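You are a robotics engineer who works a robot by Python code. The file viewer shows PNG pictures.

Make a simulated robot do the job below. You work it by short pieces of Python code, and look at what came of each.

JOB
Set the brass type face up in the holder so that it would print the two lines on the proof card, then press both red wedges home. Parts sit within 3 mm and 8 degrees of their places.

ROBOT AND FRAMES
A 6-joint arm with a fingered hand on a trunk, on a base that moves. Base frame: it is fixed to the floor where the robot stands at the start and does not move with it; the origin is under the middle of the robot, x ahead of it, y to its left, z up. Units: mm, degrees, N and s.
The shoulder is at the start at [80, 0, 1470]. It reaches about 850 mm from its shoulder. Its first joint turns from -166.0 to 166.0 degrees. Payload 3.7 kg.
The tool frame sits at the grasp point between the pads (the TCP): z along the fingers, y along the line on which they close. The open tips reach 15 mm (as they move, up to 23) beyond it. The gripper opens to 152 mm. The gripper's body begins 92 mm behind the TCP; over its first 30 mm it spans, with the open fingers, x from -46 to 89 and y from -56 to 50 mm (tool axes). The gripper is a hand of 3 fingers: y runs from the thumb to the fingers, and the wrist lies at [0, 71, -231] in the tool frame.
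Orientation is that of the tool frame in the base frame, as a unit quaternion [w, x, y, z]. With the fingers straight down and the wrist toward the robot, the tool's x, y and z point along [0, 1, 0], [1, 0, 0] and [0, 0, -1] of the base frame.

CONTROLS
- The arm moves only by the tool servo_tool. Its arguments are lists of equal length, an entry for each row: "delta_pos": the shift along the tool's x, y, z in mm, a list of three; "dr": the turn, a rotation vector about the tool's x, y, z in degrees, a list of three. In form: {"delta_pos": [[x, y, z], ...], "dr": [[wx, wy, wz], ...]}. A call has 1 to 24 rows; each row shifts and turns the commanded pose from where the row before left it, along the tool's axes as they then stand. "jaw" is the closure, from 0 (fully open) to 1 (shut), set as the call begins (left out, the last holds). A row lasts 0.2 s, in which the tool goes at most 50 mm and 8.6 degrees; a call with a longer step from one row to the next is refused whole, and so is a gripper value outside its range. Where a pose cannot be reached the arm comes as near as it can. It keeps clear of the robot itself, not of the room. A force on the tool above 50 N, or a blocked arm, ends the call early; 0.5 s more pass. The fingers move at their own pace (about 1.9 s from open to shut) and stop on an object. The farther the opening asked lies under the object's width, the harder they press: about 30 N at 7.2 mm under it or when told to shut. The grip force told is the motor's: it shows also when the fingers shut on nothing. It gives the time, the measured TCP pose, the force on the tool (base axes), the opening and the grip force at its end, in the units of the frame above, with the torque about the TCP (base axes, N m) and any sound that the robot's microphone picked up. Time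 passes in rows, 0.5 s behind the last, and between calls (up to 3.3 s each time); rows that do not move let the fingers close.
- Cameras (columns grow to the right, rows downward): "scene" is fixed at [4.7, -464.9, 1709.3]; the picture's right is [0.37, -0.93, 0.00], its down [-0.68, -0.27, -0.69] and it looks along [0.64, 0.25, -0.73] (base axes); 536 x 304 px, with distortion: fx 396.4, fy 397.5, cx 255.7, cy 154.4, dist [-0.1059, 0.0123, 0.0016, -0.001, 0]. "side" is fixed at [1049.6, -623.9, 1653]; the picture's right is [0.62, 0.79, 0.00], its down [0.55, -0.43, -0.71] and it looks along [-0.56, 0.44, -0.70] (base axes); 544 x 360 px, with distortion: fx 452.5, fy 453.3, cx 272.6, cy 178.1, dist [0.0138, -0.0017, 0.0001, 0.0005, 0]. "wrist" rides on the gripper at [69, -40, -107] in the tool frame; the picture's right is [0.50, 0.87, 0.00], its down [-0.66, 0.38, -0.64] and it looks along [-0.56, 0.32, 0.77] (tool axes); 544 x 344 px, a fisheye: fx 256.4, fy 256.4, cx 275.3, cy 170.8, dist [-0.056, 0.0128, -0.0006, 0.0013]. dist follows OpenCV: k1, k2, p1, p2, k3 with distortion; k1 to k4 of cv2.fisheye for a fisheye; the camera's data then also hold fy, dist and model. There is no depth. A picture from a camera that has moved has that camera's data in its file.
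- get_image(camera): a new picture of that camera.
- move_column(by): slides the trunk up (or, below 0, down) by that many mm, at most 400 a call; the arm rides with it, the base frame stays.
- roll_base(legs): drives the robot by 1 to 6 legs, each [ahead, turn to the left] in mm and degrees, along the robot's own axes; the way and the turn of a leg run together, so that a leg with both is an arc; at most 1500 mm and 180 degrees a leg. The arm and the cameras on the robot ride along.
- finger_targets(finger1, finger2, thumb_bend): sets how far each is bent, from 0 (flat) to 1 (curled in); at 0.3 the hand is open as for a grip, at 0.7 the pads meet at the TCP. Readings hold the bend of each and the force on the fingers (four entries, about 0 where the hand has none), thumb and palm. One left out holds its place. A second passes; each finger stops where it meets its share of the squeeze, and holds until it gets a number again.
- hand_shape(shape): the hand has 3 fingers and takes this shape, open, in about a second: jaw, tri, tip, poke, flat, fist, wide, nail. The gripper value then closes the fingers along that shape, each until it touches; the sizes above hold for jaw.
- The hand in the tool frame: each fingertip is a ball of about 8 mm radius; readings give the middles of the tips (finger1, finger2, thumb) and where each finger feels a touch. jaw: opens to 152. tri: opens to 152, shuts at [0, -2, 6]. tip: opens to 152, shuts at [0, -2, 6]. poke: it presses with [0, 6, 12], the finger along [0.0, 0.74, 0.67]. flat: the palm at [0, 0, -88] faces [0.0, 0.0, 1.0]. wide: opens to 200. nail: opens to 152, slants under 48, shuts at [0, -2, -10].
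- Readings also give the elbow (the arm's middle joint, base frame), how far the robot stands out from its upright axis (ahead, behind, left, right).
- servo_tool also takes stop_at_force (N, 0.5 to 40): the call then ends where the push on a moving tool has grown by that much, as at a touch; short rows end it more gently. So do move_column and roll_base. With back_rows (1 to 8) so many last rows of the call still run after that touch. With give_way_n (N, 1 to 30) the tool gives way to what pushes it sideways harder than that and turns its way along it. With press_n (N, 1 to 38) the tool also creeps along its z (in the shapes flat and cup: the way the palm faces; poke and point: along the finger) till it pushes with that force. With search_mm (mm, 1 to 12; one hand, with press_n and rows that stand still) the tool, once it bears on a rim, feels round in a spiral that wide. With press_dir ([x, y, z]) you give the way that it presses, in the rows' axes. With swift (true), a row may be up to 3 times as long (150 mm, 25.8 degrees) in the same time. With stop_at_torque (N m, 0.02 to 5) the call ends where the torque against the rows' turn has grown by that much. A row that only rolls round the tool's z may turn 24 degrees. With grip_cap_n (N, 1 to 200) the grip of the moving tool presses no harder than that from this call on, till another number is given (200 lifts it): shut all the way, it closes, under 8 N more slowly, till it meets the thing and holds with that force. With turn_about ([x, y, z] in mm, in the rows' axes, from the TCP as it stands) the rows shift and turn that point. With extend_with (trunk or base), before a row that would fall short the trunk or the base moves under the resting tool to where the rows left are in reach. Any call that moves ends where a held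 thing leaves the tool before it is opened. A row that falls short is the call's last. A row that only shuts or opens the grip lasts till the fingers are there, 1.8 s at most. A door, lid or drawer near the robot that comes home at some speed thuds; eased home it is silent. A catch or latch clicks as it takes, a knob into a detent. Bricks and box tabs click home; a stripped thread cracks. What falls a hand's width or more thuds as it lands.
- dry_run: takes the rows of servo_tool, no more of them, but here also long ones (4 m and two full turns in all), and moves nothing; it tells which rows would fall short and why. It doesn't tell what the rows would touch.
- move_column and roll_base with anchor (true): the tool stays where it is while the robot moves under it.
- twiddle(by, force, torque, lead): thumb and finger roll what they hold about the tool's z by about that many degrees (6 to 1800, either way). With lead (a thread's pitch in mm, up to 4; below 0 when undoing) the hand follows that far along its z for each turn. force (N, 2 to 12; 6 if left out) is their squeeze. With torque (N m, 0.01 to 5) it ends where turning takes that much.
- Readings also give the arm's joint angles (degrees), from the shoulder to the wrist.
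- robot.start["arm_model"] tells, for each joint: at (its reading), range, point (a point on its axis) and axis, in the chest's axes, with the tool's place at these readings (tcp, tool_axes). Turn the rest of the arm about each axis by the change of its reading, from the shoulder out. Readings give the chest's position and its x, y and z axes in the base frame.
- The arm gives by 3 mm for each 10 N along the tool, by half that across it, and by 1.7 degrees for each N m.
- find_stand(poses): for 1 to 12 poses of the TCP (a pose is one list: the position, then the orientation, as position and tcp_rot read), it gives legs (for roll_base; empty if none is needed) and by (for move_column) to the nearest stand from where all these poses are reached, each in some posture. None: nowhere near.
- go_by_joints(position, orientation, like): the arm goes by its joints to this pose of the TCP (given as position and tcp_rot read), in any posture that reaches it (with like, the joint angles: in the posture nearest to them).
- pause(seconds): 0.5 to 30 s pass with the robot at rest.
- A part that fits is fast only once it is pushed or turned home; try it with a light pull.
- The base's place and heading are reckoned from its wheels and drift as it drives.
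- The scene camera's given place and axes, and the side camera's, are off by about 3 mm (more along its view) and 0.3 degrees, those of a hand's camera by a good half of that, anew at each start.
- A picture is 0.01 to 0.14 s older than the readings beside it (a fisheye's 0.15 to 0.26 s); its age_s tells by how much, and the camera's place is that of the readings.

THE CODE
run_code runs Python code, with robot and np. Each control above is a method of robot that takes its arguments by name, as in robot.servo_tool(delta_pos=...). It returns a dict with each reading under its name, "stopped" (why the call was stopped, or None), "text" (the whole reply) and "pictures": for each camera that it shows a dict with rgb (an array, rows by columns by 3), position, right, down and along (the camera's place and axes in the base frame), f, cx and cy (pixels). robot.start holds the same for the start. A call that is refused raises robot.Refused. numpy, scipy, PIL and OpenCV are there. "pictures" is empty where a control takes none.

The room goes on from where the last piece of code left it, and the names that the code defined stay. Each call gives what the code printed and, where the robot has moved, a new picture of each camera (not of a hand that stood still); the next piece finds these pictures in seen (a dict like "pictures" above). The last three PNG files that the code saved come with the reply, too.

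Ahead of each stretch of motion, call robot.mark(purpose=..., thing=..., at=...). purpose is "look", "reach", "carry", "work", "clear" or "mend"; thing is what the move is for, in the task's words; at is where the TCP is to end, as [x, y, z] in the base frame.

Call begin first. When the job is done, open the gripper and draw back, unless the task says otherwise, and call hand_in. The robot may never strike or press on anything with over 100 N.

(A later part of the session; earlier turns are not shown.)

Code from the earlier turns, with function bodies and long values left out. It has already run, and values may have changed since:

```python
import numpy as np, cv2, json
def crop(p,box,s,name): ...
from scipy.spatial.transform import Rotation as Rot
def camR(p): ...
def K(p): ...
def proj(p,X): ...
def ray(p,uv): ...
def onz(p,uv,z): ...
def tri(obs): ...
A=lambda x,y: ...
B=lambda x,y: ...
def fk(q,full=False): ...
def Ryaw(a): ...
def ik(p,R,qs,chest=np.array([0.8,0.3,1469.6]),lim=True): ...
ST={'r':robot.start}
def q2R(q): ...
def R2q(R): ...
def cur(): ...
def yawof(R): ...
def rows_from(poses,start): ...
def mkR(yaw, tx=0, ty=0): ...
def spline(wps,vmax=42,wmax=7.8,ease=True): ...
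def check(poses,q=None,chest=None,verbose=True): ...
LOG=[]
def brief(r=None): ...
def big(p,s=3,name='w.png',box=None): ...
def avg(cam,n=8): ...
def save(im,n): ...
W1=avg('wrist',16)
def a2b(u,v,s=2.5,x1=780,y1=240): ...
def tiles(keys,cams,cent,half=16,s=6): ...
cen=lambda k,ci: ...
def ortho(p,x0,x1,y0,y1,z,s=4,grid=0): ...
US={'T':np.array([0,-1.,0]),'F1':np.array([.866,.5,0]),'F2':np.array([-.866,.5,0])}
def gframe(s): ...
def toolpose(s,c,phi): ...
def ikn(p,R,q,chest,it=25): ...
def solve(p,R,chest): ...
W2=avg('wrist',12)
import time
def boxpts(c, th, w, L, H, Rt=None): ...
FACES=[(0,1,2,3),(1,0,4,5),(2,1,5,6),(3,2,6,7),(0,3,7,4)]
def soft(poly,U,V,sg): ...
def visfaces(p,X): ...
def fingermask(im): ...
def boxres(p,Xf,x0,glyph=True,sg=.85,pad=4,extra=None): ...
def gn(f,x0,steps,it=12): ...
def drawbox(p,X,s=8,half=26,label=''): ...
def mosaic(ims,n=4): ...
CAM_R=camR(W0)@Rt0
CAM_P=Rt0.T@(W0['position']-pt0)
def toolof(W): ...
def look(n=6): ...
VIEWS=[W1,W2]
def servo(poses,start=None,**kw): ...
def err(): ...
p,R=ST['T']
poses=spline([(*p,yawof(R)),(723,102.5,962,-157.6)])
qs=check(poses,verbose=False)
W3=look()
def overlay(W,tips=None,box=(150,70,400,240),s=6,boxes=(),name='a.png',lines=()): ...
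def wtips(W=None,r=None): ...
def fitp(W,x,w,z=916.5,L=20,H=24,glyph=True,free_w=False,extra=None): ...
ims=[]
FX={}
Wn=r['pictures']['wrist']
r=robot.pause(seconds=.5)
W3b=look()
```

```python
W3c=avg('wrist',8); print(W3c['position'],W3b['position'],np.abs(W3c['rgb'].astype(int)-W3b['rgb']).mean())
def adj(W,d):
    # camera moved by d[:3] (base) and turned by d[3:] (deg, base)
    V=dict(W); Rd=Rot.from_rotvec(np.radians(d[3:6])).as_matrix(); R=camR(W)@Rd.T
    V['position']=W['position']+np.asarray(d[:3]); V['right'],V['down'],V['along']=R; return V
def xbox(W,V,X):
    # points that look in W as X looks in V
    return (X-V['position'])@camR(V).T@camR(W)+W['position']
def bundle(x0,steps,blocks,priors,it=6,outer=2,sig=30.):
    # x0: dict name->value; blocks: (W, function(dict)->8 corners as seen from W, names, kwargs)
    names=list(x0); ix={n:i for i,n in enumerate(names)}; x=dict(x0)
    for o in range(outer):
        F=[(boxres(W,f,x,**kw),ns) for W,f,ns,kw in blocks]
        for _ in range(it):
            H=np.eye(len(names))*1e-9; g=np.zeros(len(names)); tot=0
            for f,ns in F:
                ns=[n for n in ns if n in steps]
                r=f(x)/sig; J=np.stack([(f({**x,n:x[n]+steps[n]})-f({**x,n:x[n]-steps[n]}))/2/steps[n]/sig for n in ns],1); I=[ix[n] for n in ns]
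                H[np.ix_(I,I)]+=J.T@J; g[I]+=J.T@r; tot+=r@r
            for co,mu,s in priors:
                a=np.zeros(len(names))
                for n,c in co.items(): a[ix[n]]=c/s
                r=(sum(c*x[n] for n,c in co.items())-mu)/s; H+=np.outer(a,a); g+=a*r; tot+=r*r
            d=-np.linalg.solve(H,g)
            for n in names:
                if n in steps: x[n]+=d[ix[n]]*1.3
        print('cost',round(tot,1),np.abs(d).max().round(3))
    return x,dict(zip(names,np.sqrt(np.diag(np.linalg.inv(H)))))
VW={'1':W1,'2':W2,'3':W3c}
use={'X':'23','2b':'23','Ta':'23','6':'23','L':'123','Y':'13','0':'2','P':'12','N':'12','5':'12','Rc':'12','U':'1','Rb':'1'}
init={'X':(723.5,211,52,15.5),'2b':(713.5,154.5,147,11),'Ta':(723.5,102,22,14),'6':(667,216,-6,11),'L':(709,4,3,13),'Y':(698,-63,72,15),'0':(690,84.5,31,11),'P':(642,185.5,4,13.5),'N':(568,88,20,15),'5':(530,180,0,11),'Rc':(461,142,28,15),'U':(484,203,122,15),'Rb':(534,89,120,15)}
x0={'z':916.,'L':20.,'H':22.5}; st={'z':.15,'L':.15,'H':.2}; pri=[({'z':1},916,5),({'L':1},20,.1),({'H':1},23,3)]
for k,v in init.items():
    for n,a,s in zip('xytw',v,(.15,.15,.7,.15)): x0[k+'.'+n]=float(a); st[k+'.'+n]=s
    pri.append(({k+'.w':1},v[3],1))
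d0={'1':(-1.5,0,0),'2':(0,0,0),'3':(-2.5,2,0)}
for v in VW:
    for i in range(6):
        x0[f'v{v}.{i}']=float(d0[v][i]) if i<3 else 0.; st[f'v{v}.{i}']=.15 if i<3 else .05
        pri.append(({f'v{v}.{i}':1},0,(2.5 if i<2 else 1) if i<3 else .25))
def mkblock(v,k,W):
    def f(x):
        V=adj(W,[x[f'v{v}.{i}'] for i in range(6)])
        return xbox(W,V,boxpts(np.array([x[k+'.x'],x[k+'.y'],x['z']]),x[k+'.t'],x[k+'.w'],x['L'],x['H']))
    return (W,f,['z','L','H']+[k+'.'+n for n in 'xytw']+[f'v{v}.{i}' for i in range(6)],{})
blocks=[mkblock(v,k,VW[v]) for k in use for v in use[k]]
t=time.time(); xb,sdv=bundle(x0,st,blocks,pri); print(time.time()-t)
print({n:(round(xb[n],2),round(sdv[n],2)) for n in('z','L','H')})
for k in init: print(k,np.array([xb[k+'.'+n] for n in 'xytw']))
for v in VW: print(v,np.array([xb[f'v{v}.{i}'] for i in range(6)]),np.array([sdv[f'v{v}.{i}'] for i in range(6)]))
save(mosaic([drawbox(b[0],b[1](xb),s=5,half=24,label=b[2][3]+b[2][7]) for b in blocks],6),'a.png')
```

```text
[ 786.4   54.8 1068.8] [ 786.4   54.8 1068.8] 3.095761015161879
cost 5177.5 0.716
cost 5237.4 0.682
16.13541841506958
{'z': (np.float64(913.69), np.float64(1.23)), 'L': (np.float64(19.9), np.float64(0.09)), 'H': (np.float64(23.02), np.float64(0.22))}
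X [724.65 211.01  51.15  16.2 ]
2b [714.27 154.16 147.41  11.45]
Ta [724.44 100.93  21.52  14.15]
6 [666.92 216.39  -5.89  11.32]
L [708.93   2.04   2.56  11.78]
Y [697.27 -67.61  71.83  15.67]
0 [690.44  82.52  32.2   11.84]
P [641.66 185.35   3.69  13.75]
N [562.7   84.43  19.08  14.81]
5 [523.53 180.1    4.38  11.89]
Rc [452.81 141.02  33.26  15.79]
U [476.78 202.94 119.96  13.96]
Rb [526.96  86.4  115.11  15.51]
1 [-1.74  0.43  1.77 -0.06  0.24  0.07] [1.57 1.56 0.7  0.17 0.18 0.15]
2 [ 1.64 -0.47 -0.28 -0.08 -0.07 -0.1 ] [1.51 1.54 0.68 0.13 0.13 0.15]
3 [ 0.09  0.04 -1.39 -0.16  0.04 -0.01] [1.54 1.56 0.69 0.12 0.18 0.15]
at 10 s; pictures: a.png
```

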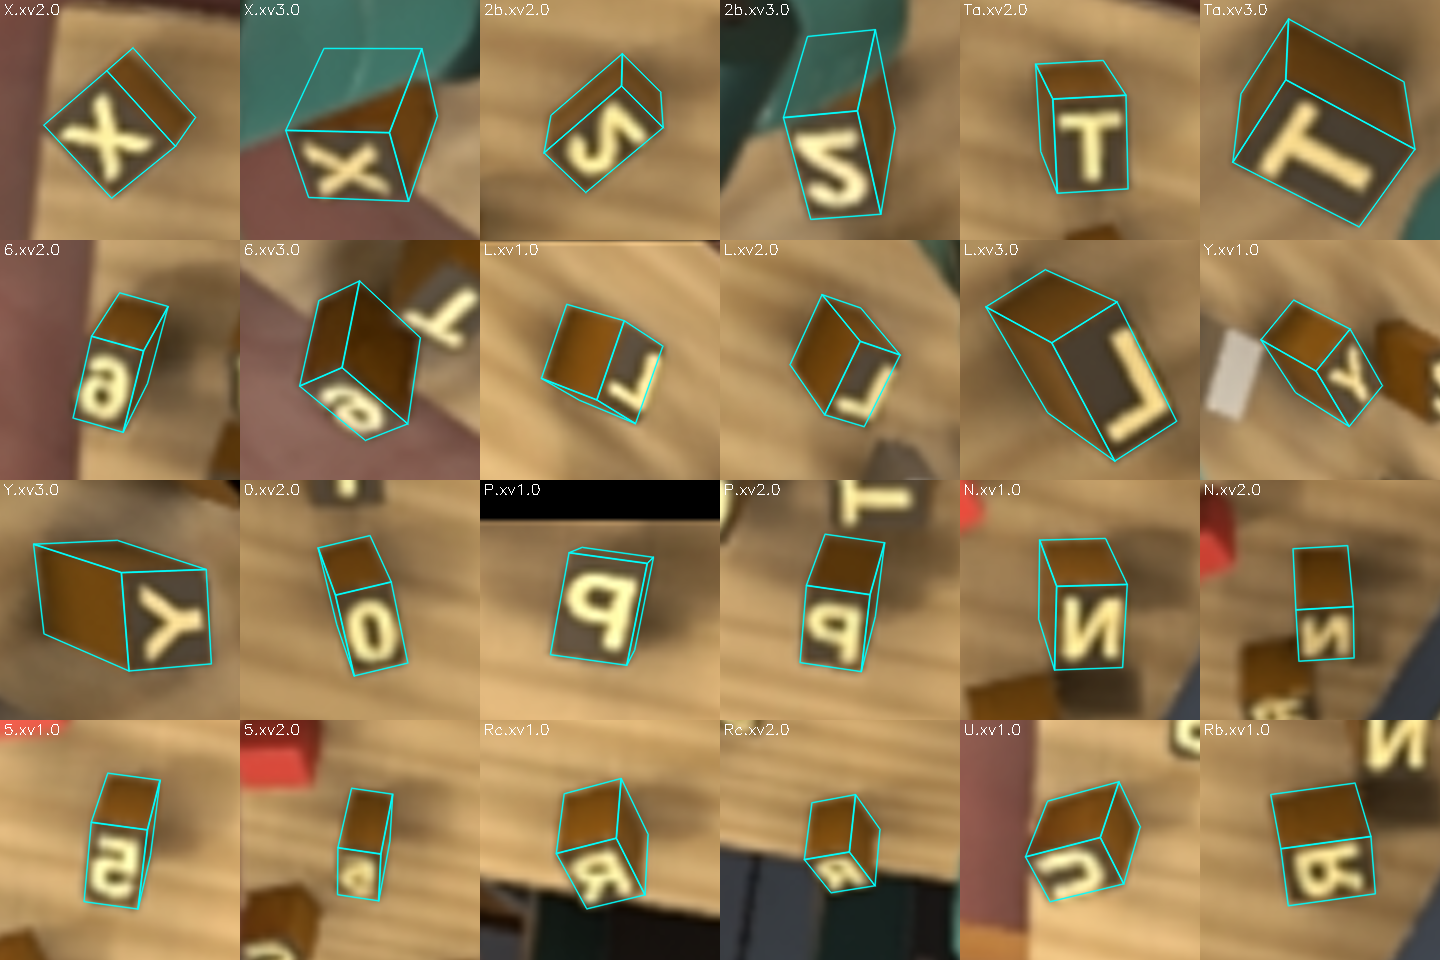

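```python
def toolcam(W,dp=(0,0,0)):
    V=dict(W); V['position']=CAM_P+np.array(dp); V['right'],V['down'],V['along']=CAM_R; return V
tipsO=np.array(robot.start['fingertips']); tips3=np.array(ST['r']['fingertips'])
def tipim(W,c,rad,dp=(0,0,0),s=7,half=36):
    V=toolcam(W,dp); u=proj(V,c)[0]; M=np.array([[s,0,-s*(u[0]-half)],[0,s,-s*(u[1]-half)]],float)
    im=cv2.warpAffine(W['rgb'],M,(2*half*s,2*half*s),flags=cv2.INTER_CUBIC)
    v=c-V['position']; v/=np.linalg.norm(v); a=np.cross(v,[0,0,1]); a/=np.linalg.norm(a); b=np.cross(v,a); t=np.linspace(0,6.283,60)[:,None]
    for rr in rad:
        q=proj(V,c+rr*(a*np.cos(t)+b*np.sin(t)))@M[:,:2].T+M[:,2]; cv2.polylines(im,[np.round(q*16).astype(np.int32)],True,(255,0,255),1,cv2.LINE_AA,4)
    return im
save(mosaic([tipim(W2,c,(8,10.5)) for c in tipsO]+[tipim(W3c,c,(8,10.5)) for c in tips3],3),'a.png')
```

```text
at 10 s; pictures: a.png
```

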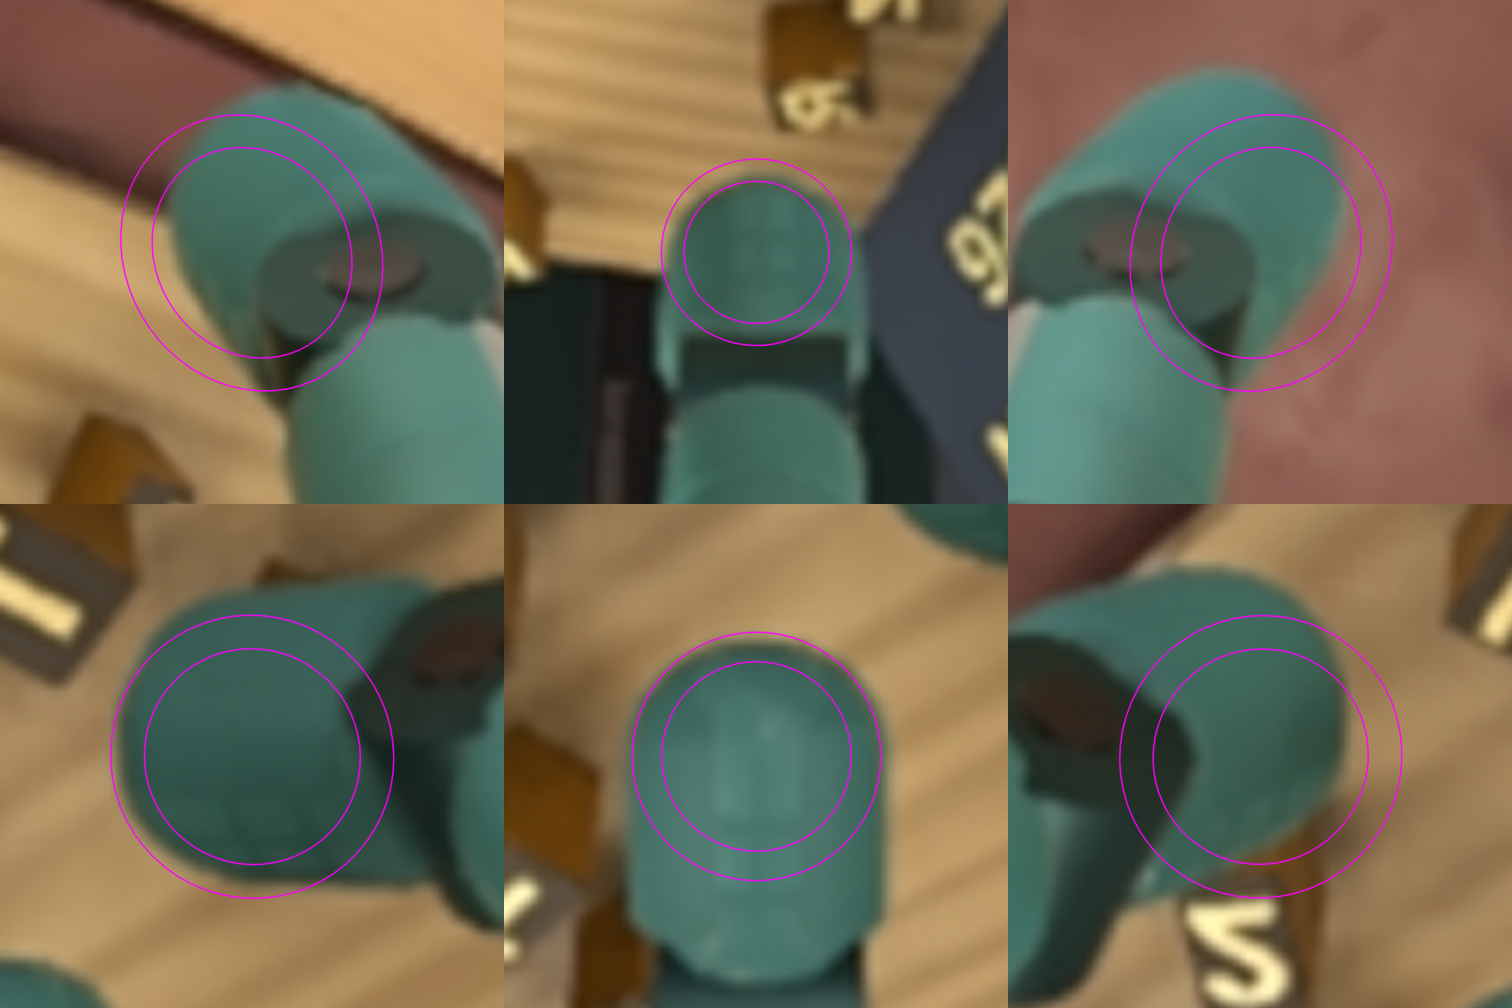

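```python
r=robot.pause(seconds=1); ST['r']=r; brief()
W3d=look(8); err(); print(np.abs(W3d['rgb'].astype(int)-W3c['rgb']).mean())
tips3d=np.array(r['fingertips'])
save(mosaic([tipim(W3c,c,(8,10.5)) for c in tips3]+[tipim(W3d,c,(8,10.5)) for c in tips3d],3),'a.png')
D3=avg('side',12); S3=avg('scene',12)
big(D3,10,'b.png',(400,110,510,210))
```

```text
t 10.7 pos [723.0, 103.3, 961.1] yaw -157.7 z [-0.  0. -1.] F [0.1, -0.1, -0.2] w 36.7 ff 0.1 stop None
   q [-9.4, 29.3, 0.0, 68.9, 9.7, -59.3, 165.2] tips [[22.9, 13.0, 6.2], [-22.7, 12.7, 5.4], [0.2, -26.8, 5.5]] bend [0.6, 0.6, 0.6] [0.1, 0.1, 0.0, 0.1, 0.1, 0.0]
tool [723.24 104.13 962.26] yaw -157.73 off cmd [0.24 1.63 0.26] [ 0.22  0.06 -0.13]
3.390671312129503
at 11 s; pictures: scene, wrist, side, a.png, b.png
```

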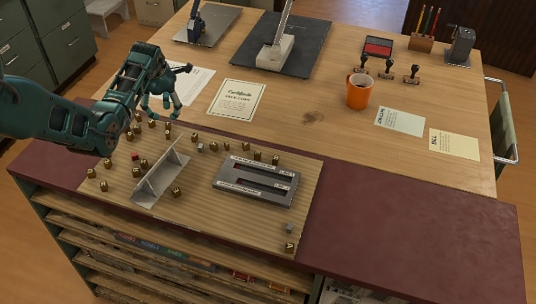

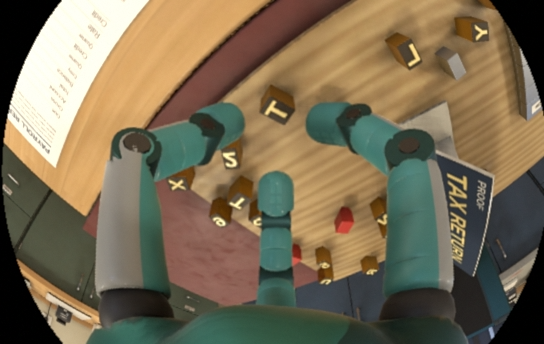

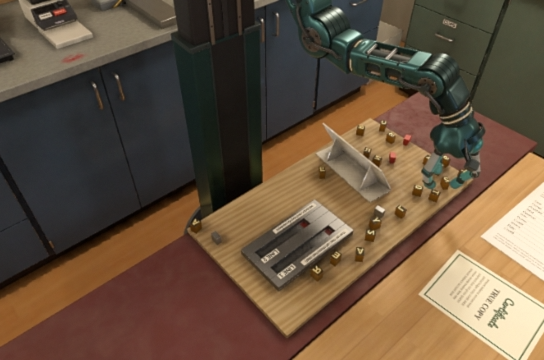

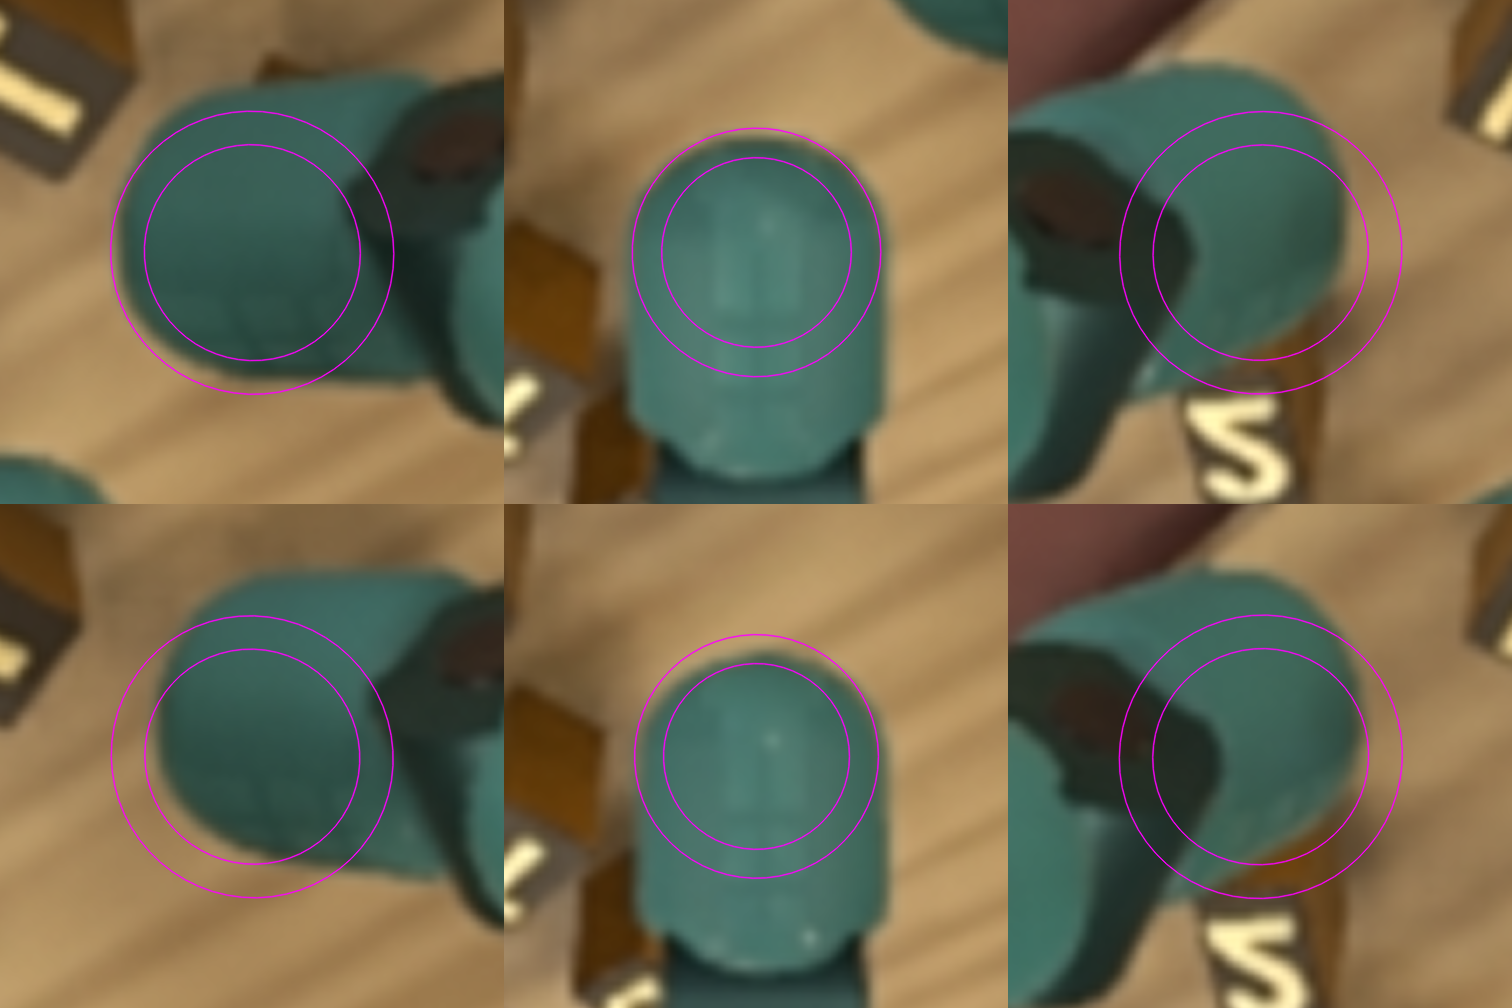

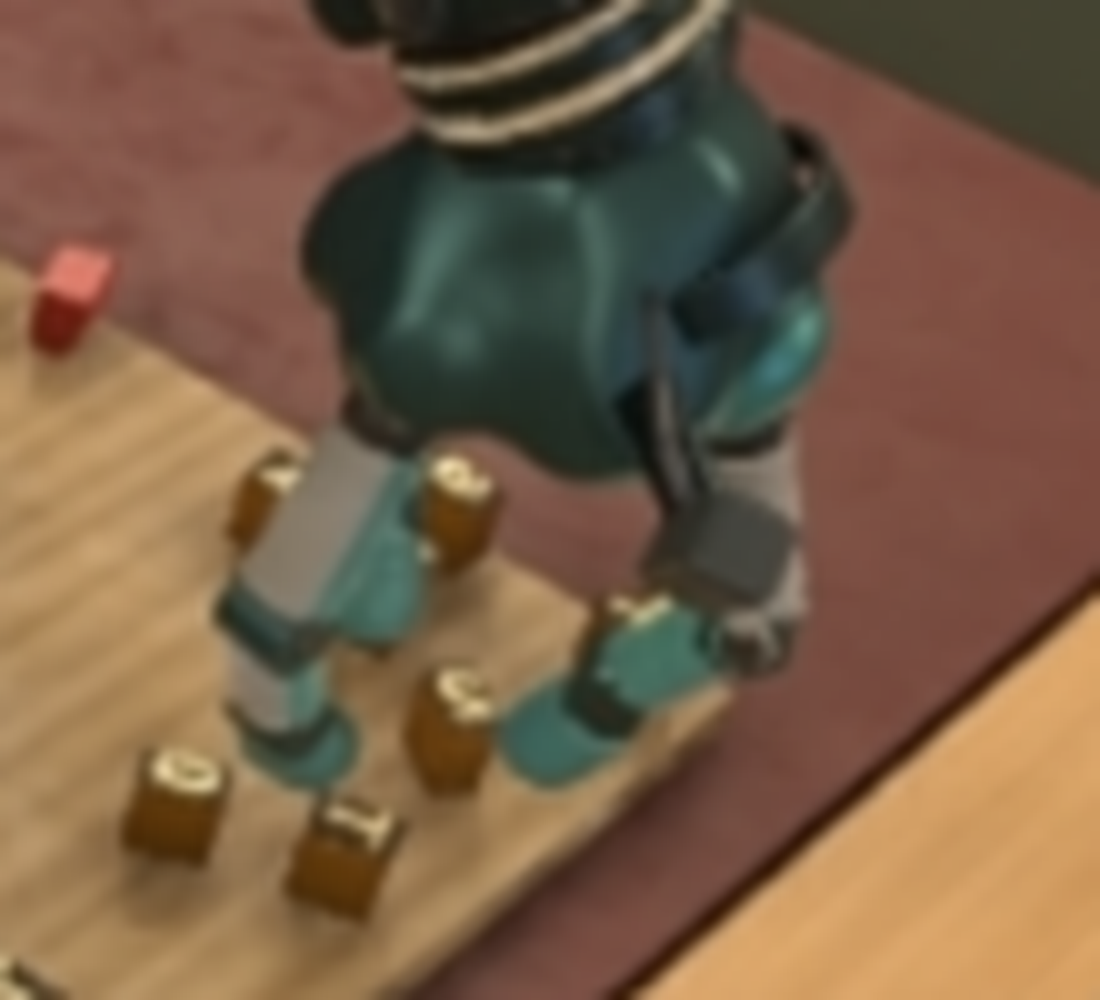

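```python
def caps(W):
    im=W['rgb'].astype(int); m=((im[...,0]>im[...,1]-1)&(im.max(2)<95)&(np.abs(im[...,1]-im[...,2])<14)&(im[...,0]-im[...,1]<22)).astype(np.uint8)
    n,lab,stt,c=cv2.connectedComponentsWithStats(m); return [(c[i].round(1),stt[i,4]) for i in range(1,n) if 15<stt[i,4]<600 and 80<c[i][0]<480 and 70<c[i][1]<170]
for W in (W2,W3d):
    V=toolcam(W)
    for c,a in caps(W):
        s='T' if c[0]<275 else 'F1'; u=US[s]; n=np.cross(u,[0,0,1]); n*=np.sign(n@CAM_P); d=ray(V,c)
        X=CAM_P+d*(10.5-n@CAM_P)/(n@d); print(c,a,s,'r %.1f z %.1f'%(X@u,X[2]))
x,X,e=fitp(W3d,(724.4,101,21.5),14,z=913.7+1.4,H=23); print(x,e)
p,R=ST['T']; print('in tool',R.T@(X[:4].mean(0)-p))
overlay(W3d,wtips(),box=(90,70,460,250),s=4,boxes=[X])
```

```text
[117.3  87.4] 75 T r 83.3 z -17.1
[433.2  87.9] 77 F1 r 83.2 z -18.0
[ 98.7 139.3] 361 T r 71.8 z -49.5
[454. 141.] 231 F1 r 72.1 z -50.9
[120.6 157.2] 24 T r 61.1 z -52.4
[208.1 104.9] 28 T r 42.2 z 0.2
[284.6 107.6] 54 F1 r 12.5 z 26.0
[352.8 113.2] 111 F1 r 45.0 z -10.9
[191.9 115. ] 16 T r 46.6 z -13.7
[276.9 117.8] 21 F1 r 7.3 z 18.3
[207.1 123.2] 125 T r 39.0 z -14.7
[136.5 142.1] 361 T r 59.5 z -43.1
[408.5 144.9] 242 F1 r 57.3 z -43.5
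[437.3 143.3] 22 F1 r 66.4 z -48.6
[469.5 169.1] 67 F1 r 70.2 z -63.8
[724.6  101.47  21.27] 9.222897689221096
in tool [ 3.16 -0.23 47.15]
at 11 s; pictures: a.png
```

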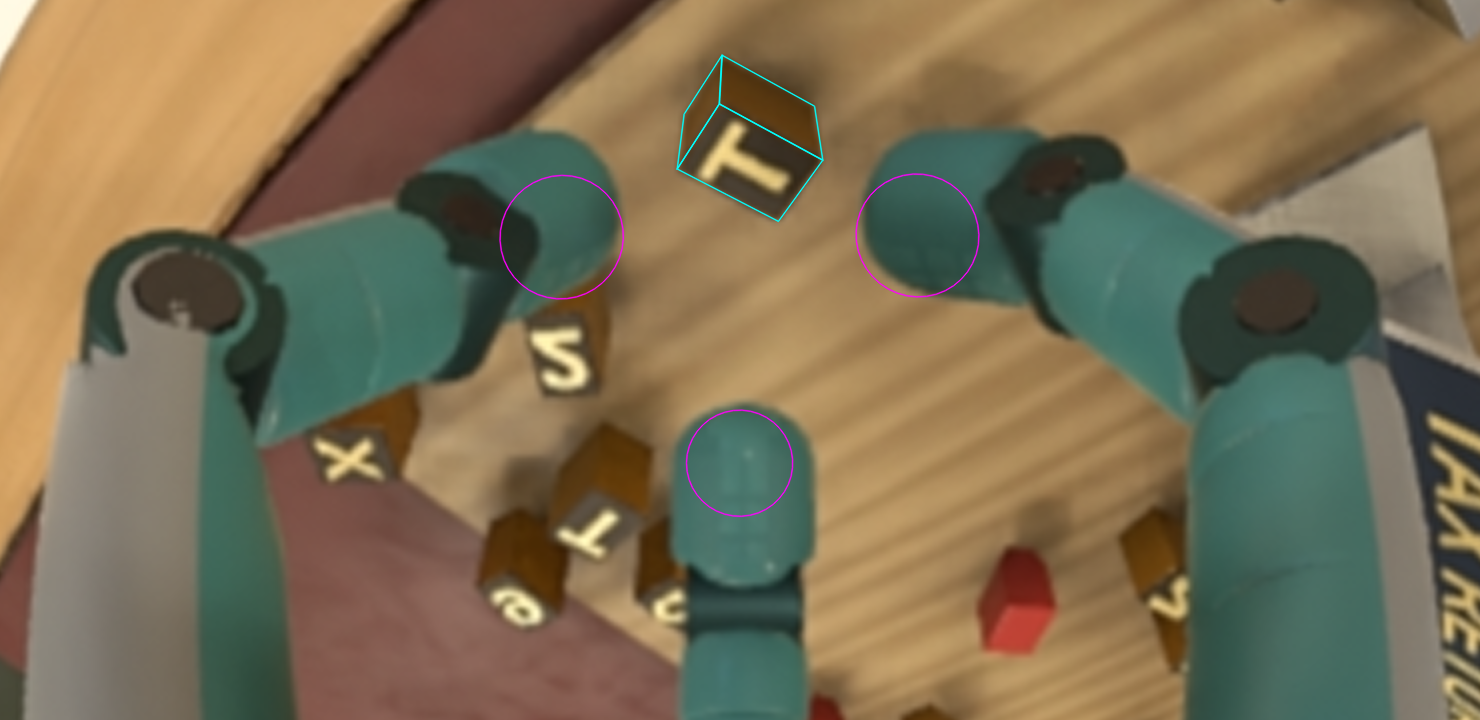

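```python
def line(p0,R0_,p1,R1,fr):
    rv=Rot.from_matrix(R1@R0_.T).as_rotvec(); return [(p0+(p1-p0)*f,Rot.from_rotvec(rv*f).as_matrix()@R0_) for f in fr]
p,R=ST['T']; top=X[:4].mean(0); Rg=Ryaw(x[2]+180); pg=top-Rg@np.array([0,.7,1.0])
mid=pg+np.array([0,0,22.])
poses=line(p,R,mid,Rg,[.4,1])+line(mid,Rg,pg,Rg,[.55,.9,1,1])
robot.mark(purpose='reach',thing='brass type T',at=pg.round(1).tolist())
r=servo(poses,grip_cap_n=15); brief()
W4=look(); err()
x4,X4,e=fitp(W4,x,14,z=ST['T'][0][2]-1.0,H=23); p,R=ST['T']; print(x4,e,'in tool',R.T@(X4[:4].mean(0)-p))
overlay(W4,wtips(),box=(150,80,400,240),s=5,boxes=[X4])
```

```text
t 11.9 pos [726.2, 98.9, 914.8] yaw -158.8 z [ 0.   -0.01 -1.  ] F [0.0, -0.3, 0.7] w 36.7 ff 0.1 stop None
   q [-9.3, 30.5, 0.0, 56.6, 9.9, -48.2, 164.0] tips [[22.9, 13.0, 6.2], [-22.7, 12.7, 5.4], [0.2, -26.8, 5.5]] bend [0.6, 0.6, 0.6] [0.0, 0.0, 0.0, 0.0, 0.1, 0.1]
tool [726.41  99.66 914.46] yaw -158.89 off cmd [ 1.16 -2.06 -1.64] [-0.29 -0.08 -0.16]
[726.67  99.88  22.02] 8.056748557025495 in tool [-0.12 -0.32  1.  ]
at 12 s; pictures: scene, wrist, side, a.png
```

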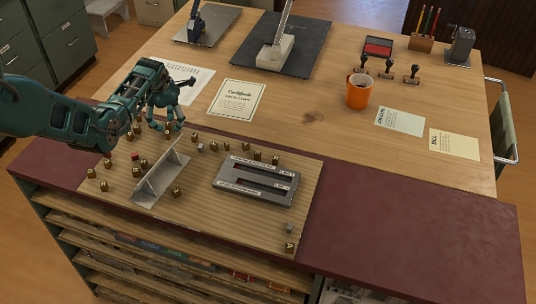

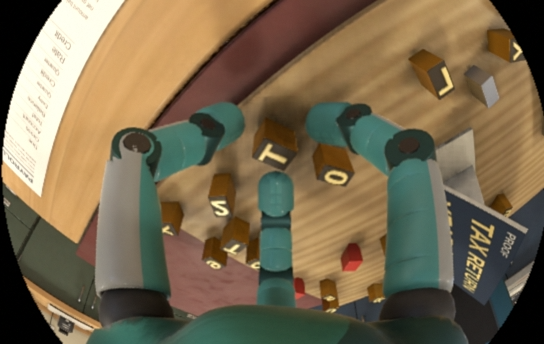

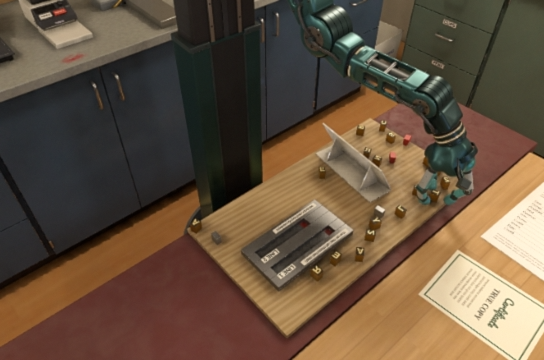

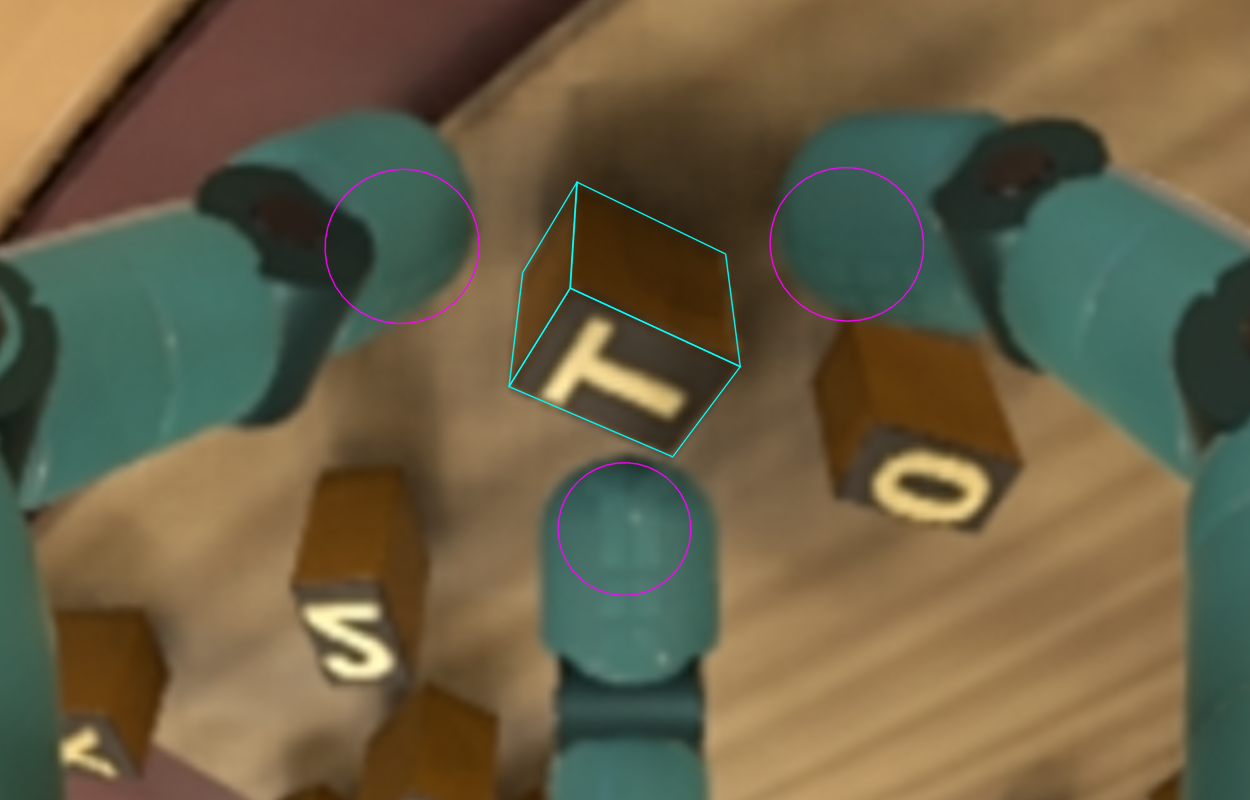

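```python
def fingers(**kw):
    r=robot.finger_targets(**kw); ST['r']=r; LOG.append(r); return r
r=fingers(finger1=.7,finger2=.7,thumb_bend=.67); print(r['text'])
W5=look()
def fit6(W,x,w,L=20,H=23,glyph=True,prior_z=None):
    # piece in the tool frame: x,y,z of the top's middle, heading, two leans
    V=toolcam(W)
    def Xf(x):
        Rt=Rot.from_rotvec(np.radians([x[4],x[5],0])).as_matrix()@np.diag([1,-1,-1.])
        return boxpts(np.array(x[:3]),x[3],w,L,H,Rt)
    x=np.array(x,float); z0=x[2] if prior_z is None else prior_z
    for _ in range(2):
        f=boxres(V,Xf,x,glyph=glyph)
        x,e=gn(lambda x:np.r_[f(x),30*(x[2]-z0)/.5,30*x[4]/3,30*x[5]/3],x,[.15,.15,.15,.7,.7,.7])
    return x,Xf(x),e,V
xh,Xh,e,V=fit6(W5,[0,0,1,90,0,0],14); print(xh,e)
overlay(V,[np.array(t) for t in r['fingertips']],box=(200,90,350,220),s=8,boxes=[Xh])
```

```text
time: 13.2
position: [725.3, 97.9, 915.3]
tcp_rot: [0.003, 0.825, -0.565, 0.002]
force: [-1.3, -1.0, 0.8]
mean force: [-0.26, 0.09, 0.25]
wrist_torque: [0.0, 0.03, 0.01]
gripper_width: 11.0
finger_force: 4.1
shape: fingers
bend: [0.65, 0.64, 0.67]
finger forces: [3.8, 4.0, 0.0, 0.0, 0.4, 0.0]
fingertips: [[12.7, 7.7, 8.4], [-13.4, 7.6, 9.7], [0.4, -14.6, 5.7]]
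touch: [[6.8, 8.0, 9.3], [-8.2, 8.7, 9.4], [1.2, -6.7, 6.1]]
joint angles: [-9.3, 30.4, 0.0, 56.8, 9.8, -48.4, 164.0]
elbow: [403.4, 32.7, 1194.6]
trunk travel left (down, up): [-830.0, 10.0]
robot x, y, heading: [123.5, -2.5, 0.1]
stands out: [691.0, 268.0, 304.0, 304.0]
chest position: [123.0, 0.1, 1470.3]
chest axes: [[1.0, 0.0008, 0.0003], [-0.0008, 1.0, 0.0001], [-0.0003, -0.0001, 1.0]]
[-0.33 -4.12  1.31 65.02 -1.36  2.76] 11.346784992946263
at 13 s; pictures: scene, wrist, side, a.png
```

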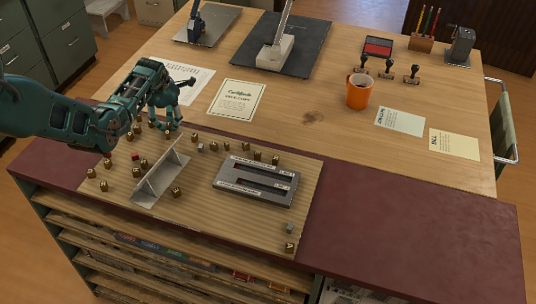

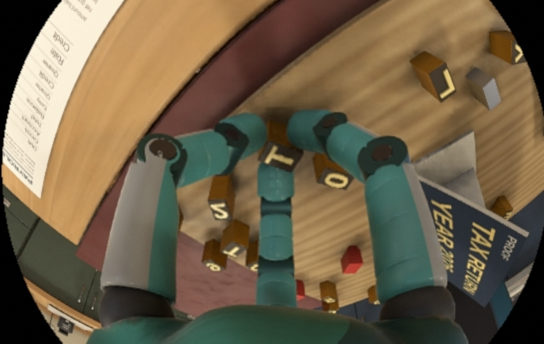

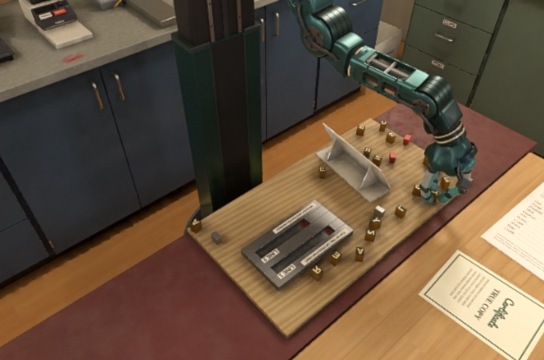

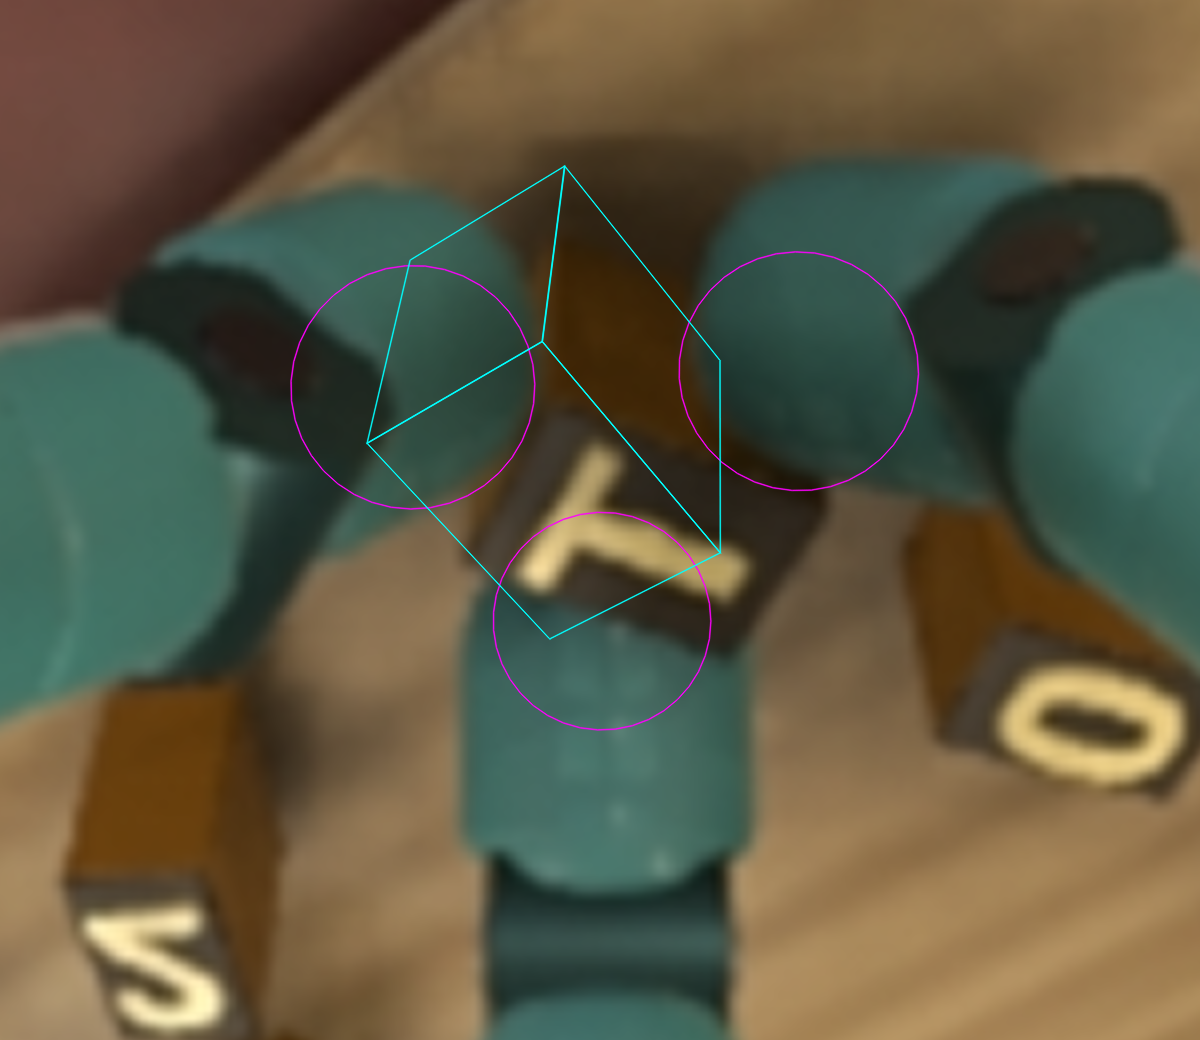

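```python
from scipy.ndimage import map_coordinates, gaussian_filter
def samp(im,uv):
    if im.ndim==2: return map_coordinates(im,[uv[:,1],uv[:,0]],order=3,mode='nearest',prefilter=False)
    return np.stack([samp(im[...,i],uv) for i in range(3)],1)
FL=np.diag([1,-1,-1.])
def pose6(x):  # piece frame (u=top of letter, v=left, up) in the tool frame
    return np.array(x[:3],float),Rot.from_rotvec(np.radians([x[4],x[5],0])).as_matrix()@FL@Rot.from_euler('z',x[3],degrees=True).as_matrix()
def to6(c,Rp):
    up=Rp[:,2]; ax=np.cross([0,0,-1.],up); s=np.linalg.norm(ax); rv=ax/max(s,1e-9)*np.arcsin(min(s,1))
    M=FL@Rot.from_rotvec(-rv).as_matrix()@Rp
    return np.r_[c,np.degrees(np.arctan2(M[1,0],M[0,0])),np.degrees(rv[:2])]
def corners(c,Rp,w,L=20,H=23):
    t=np.array([[L/2,w/2,0],[L/2,-w/2,0],[-L/2,-w/2,0],[-L/2,w/2,0]]); return c+np.vstack([t,t-[0,0,H]])@Rp.T
def mktemplate(V,c,Rp,w,L=20,h=1.):
    a,b=np.meshgrid(np.arange(-L/2+1,L/2-.9,.35),np.arange(-w/2+.6,w/2-.5,.35)); Q=np.stack([a.ravel(),b.ravel(),np.full(a.size,h)],1)
    I=samp(V['rgb'].astype(float)@[.5,.5,0],proj(V,c+Q@Rp.T)); lo,hi=np.percentile(I,15),np.percentile(I,95); al=(I-lo)/(hi-lo)
    near=cv2.dilate((al.reshape(a.shape)>.45).astype(np.uint8),np.ones((7,7))).ravel()>0
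    return Q[near],al[near]
def glyphres(V,G,c,Rp,tpl):
    Q,al=tpl; I=samp(G,proj(V,c+Q@Rp.T)); Am=np.stack([np.ones_like(al),al,al*Q[:,0],al*Q[:,1]],1); k=np.linalg.lstsq(Am,I,rcond=None)[0]
    return (I-Am@k)/max(k[1],40)
def edgepts(V,X,rng_=2.5,only=None):
    im=V['rgb'].astype(float); fs=visfaces(V,X); E={}
    for f in fs:
        for i in range(4): E.setdefault(tuple(sorted((f[i],f[(i+1)%4]))),[]).append(f)
    out=[]; ts=np.arange(-rng_-2,rng_+2.01,.25); uv=proj(V,X)
    for (i,j),ff in E.items():
        d=uv[j]-uv[i]; l=np.hypot(*d)
        if l<6: continue
        n=np.array([-d[1],d[0]])/l
        f=ff[0]; 
        if n@(uv[list(f)].mean(0)-uv[i])>0: n=-n     # n points out of face f
        if len(ff)==2 and ff[0]!=FACES[0] and ff[1]!=FACES[0]: continue
        for s in np.linspace(.12,.88,max(3,int(l/2.5))):
            u=proj(V,X[i]+(X[j]-X[i])*s)[0]; C=np.mean([samp(im,u+k*d/l+ts[:,None]*n) for k in(-1,0,1)],0)
            C=np.sqrt(np.maximum(C,0)+4)
            g=np.linalg.norm(C[4:]-C[:-4],axis=1); tt=ts[2:-2]; best=None
            for k in range(4,len(g)-4):
                if g[k]>=g[k-1] and g[k]>g[k+1] and abs(tt[k])<=rng_:
                    a=C[max(k+2-6,0)]**2-4; b=C[min(k+2+6,len(C)-1)]**2-4
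                    if a[1]>a[0]+1: continue            # a finger in front
                    if not PLAIN[0] and (a[1]>120 or (len(ff)==2 and b[1]>120)): continue   # the letter
                    if len(ff)==2 and b[1]>b[0]+1: continue
                    if f!=FACES[0] and b[1]>b[0]+1 and not(b[1]>b[0]+1 and uv[i,1]>1e9): continue  # side face cut off by a finger
                    if not PLAIN[0] and f==FACES[0] and b[1]>150 and b[0]-b[1]<32 and b[0]>b[1]: continue
                    off=tt[k]+.25*.5*(g[k-1]-g[k+1])/(g[k-1]-2*g[k]+g[k+1]); sc_=g[k]/(1+(off/2.5)**2)
                    if g[k]>.35 and(best is None or sc_>best[0]): best=(sc_,off,g[k])
            if best: out.append((i,j,s,n,u+best[1]*n,min(best[2],1.5)/1.5))
    return out
PLAIN=[False]
def track(W,x0,w,tpl=None,L=20,H=23,zs=1.,ts=4.,wide=True,cf=None):
    V=toolcam(W); G=V['rgb'].astype(float)@[.5,.5,0]; x=np.array(x0,float); x0=np.array(x0,float); PLAIN[0]=tpl is None
    cf=cf or (lambda c,Rp:corners(c,Rp,w,L,H))
    pr=lambda x:np.r_[(x[2]-x0[2])/zs,(x[4]-x0[4])/ts,(x[5]-x0[5])/ts]
    if tpl is not None and wide:
        Gb=gaussian_filter(G,1.); c=[(np.sum(glyphres(V,Gb,*pose6(x+[a,b,0,t,0,0]),tpl)**2),a,b,t) for a in np.arange(-4,4.1,1) for b in np.arange(-5,5.1,1) for t in(-10,0,10)]
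        _,a,b,t=min(c); x+=[a,b,0,t,0,0]
    gl=(lambda x:glyphres(V,G,*pose6(x),tpl)/.35) if tpl is not None else (lambda x:np.zeros(0))
    stp=[.1,.1,.1,.5,.5,.5]
    if tpl is not None: x,_=gn(lambda x:np.r_[gl(x),pr(x)*2],x,stp)
    for rg in (3,2,1.3):
        EP=edgepts(V,cf(*pose6(x)),rg)
        if not EP: break
        I=np.array([e[0] for e in EP]);J=np.array([e[1] for e in EP]);S=np.array([e[2] for e in EP])[:,None];N=np.array([e[3] for e in EP]);U=np.array([e[4] for e in EP]);Wt=np.array([e[5] for e in EP])
        def er(x):
            X=cf(*pose6(x)); d=((proj(V,X[I]+(X[J]-X[I])*S)-U)*N).sum(1)/.5
            return np.sign(d)*np.sqrt(2*np.log1p(d*d/2))*Wt
        x,_=gn(lambda x:np.r_[gl(x),er(x),pr(x)],x,stp)
    return x,dict(V=V,X=cf(*pose6(x)),U=U,g=np.sqrt(np.mean(gl(x)**2))*.35 if tpl is not None else 0,e=np.median(np.abs(er(x)))*.5,n=len(U))
def showtrack(info,s=9,half=42,gamma=.65,boxes=(),lines=()):
    V=info['V']; X=info['X']; c=np.round(proj(V,X).mean(0)).astype(int); M=np.array([[s,0,-s*(c[0]-half)],[0,s,-s*(c[1]-half)]],float); T=lambda uv:uv@M[:,:2].T+M[:,2]
    im=cv2.warpAffine((255*(V['rgb']/255.)**gamma).astype(np.uint8),M,(2*half*s,2*half*s),flags=cv2.INTER_CUBIC)
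    for Xb,col in [(X,(0,255,255))]+[(b,(255,0,255)) for b in boxes]:
        q=T(proj(V,Xb))
        for f in visfaces(V,Xb): cv2.polylines(im,[np.round(q[list(f)]*16).astype(np.int32)],True,col,1,cv2.LINE_AA,4)
    for Xl in lines: cv2.polylines(im,[np.round(T(proj(V,np.array(Xl)))*16).astype(np.int32)],False,(255,255,0),1,cv2.LINE_AA,4)
    for u in T(info['U']): cv2.circle(im,tuple(np.round(u).astype(int)),2,(255,0,0),-1)
    return im
def intool(W,c,th):
    p,R=toolof(W); return to6(R.T@(c-p),R.T@Rot.from_euler('z',th,degrees=True).as_matrix())
xp=intool(W4,X4[:4].mean(0),x4[2]); print(xp)
tplT=mktemplate(toolcam(W4),*pose6(xp),14)
xa,ia=track(W4,xp,14,tplT); xh,ih=track(W5,xp,14,tplT); print(xa,ia['g'],ia['e'],ia['n']); print(xh,ih['g'],ih['e'],ih['n'])
save(np.hstack([showtrack(ia),showtrack(ih)]),'a.png')
```

```text
[-0.12 -0.32  1.   90.91  0.03 -0.3 ]
[-0.95  0.08  2.24 90.89 -0.02 -1.36] 0.012850751834243612 0.14680604140164777 78
[ 0.9   2.75  0.28 95.27 -0.22 -1.61] 0.06725380711130056 0.27372913140569244 55
at 13 s; pictures: a.png
```

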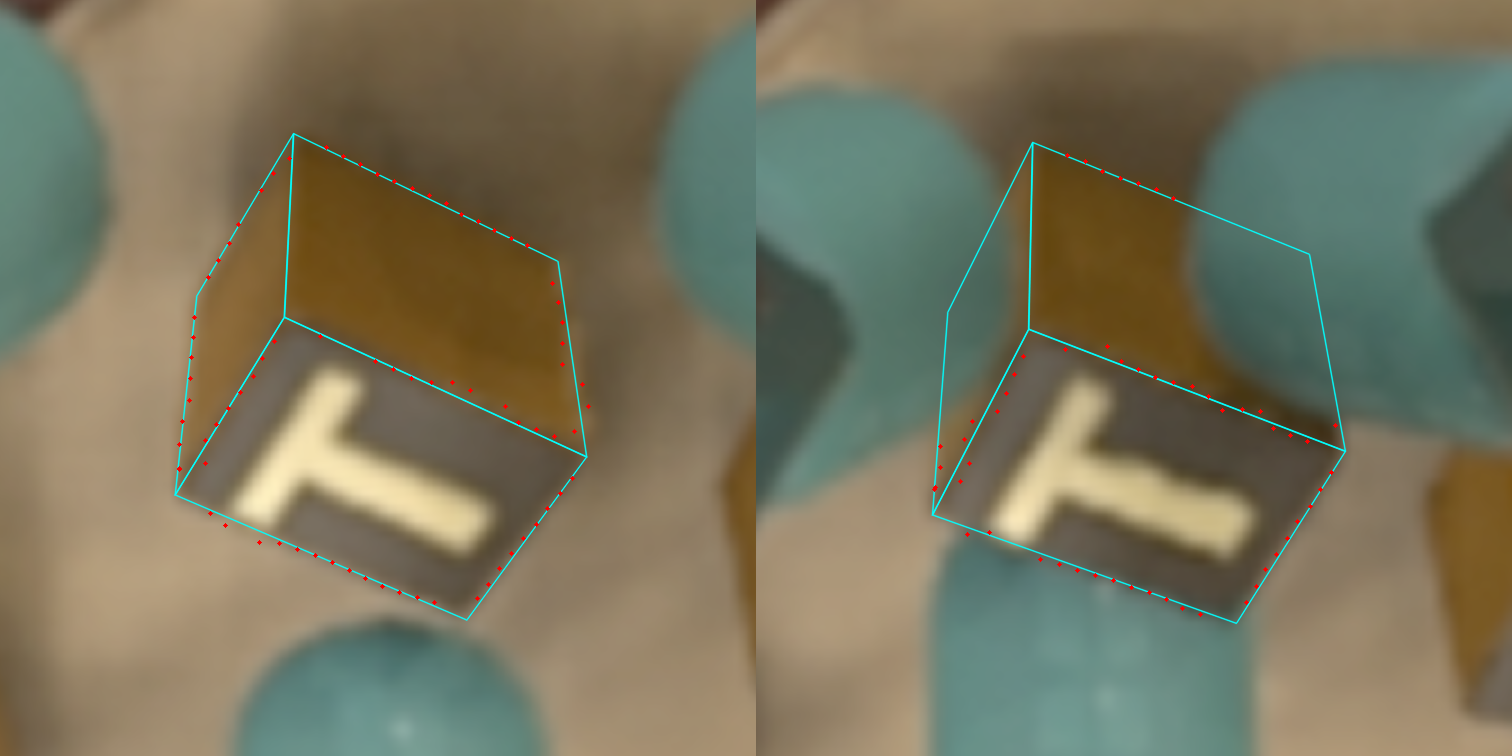

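```python
r=fingers(thumb_bend=.685); brief(); print(r.get('touch'))
W6=look(); xh2,ih=track(W6,xh,14,tplT); print(xh2,ih['g'],ih['e'],ih['n'])
save(showtrack(ih),'a.png')
```

```text
t 14.1 pos [725.4, 97.9, 915.1] yaw -158.9 z [-0. -0. -1.] F [-0.1, 0.7, 1.1] w 6.2 ff 6.0 stop None
   q [-9.3, 30.5, 0.0, 56.8, 9.9, -48.4, 164.0] tips [[13.3, 7.1, 9.2], [-13.7, 8.2, 10.3], [0.2, -7.9, 5.1]] bend [0.66, 0.64, 0.68] [4.0, 4.5, 0.1, 0.0, 2.7, 0.0]
[[6.4, 8.2, 9.5], [-8.4, 8.3, 10.1], [-0.1, -3.5, 6.1]]
[ 1.15  6.82 -0.32 92.66  2.89 -1.76] 0.05210101216463113 0.21054635859228127 44
at 14 s; pictures: scene, wrist, side, a.png
```

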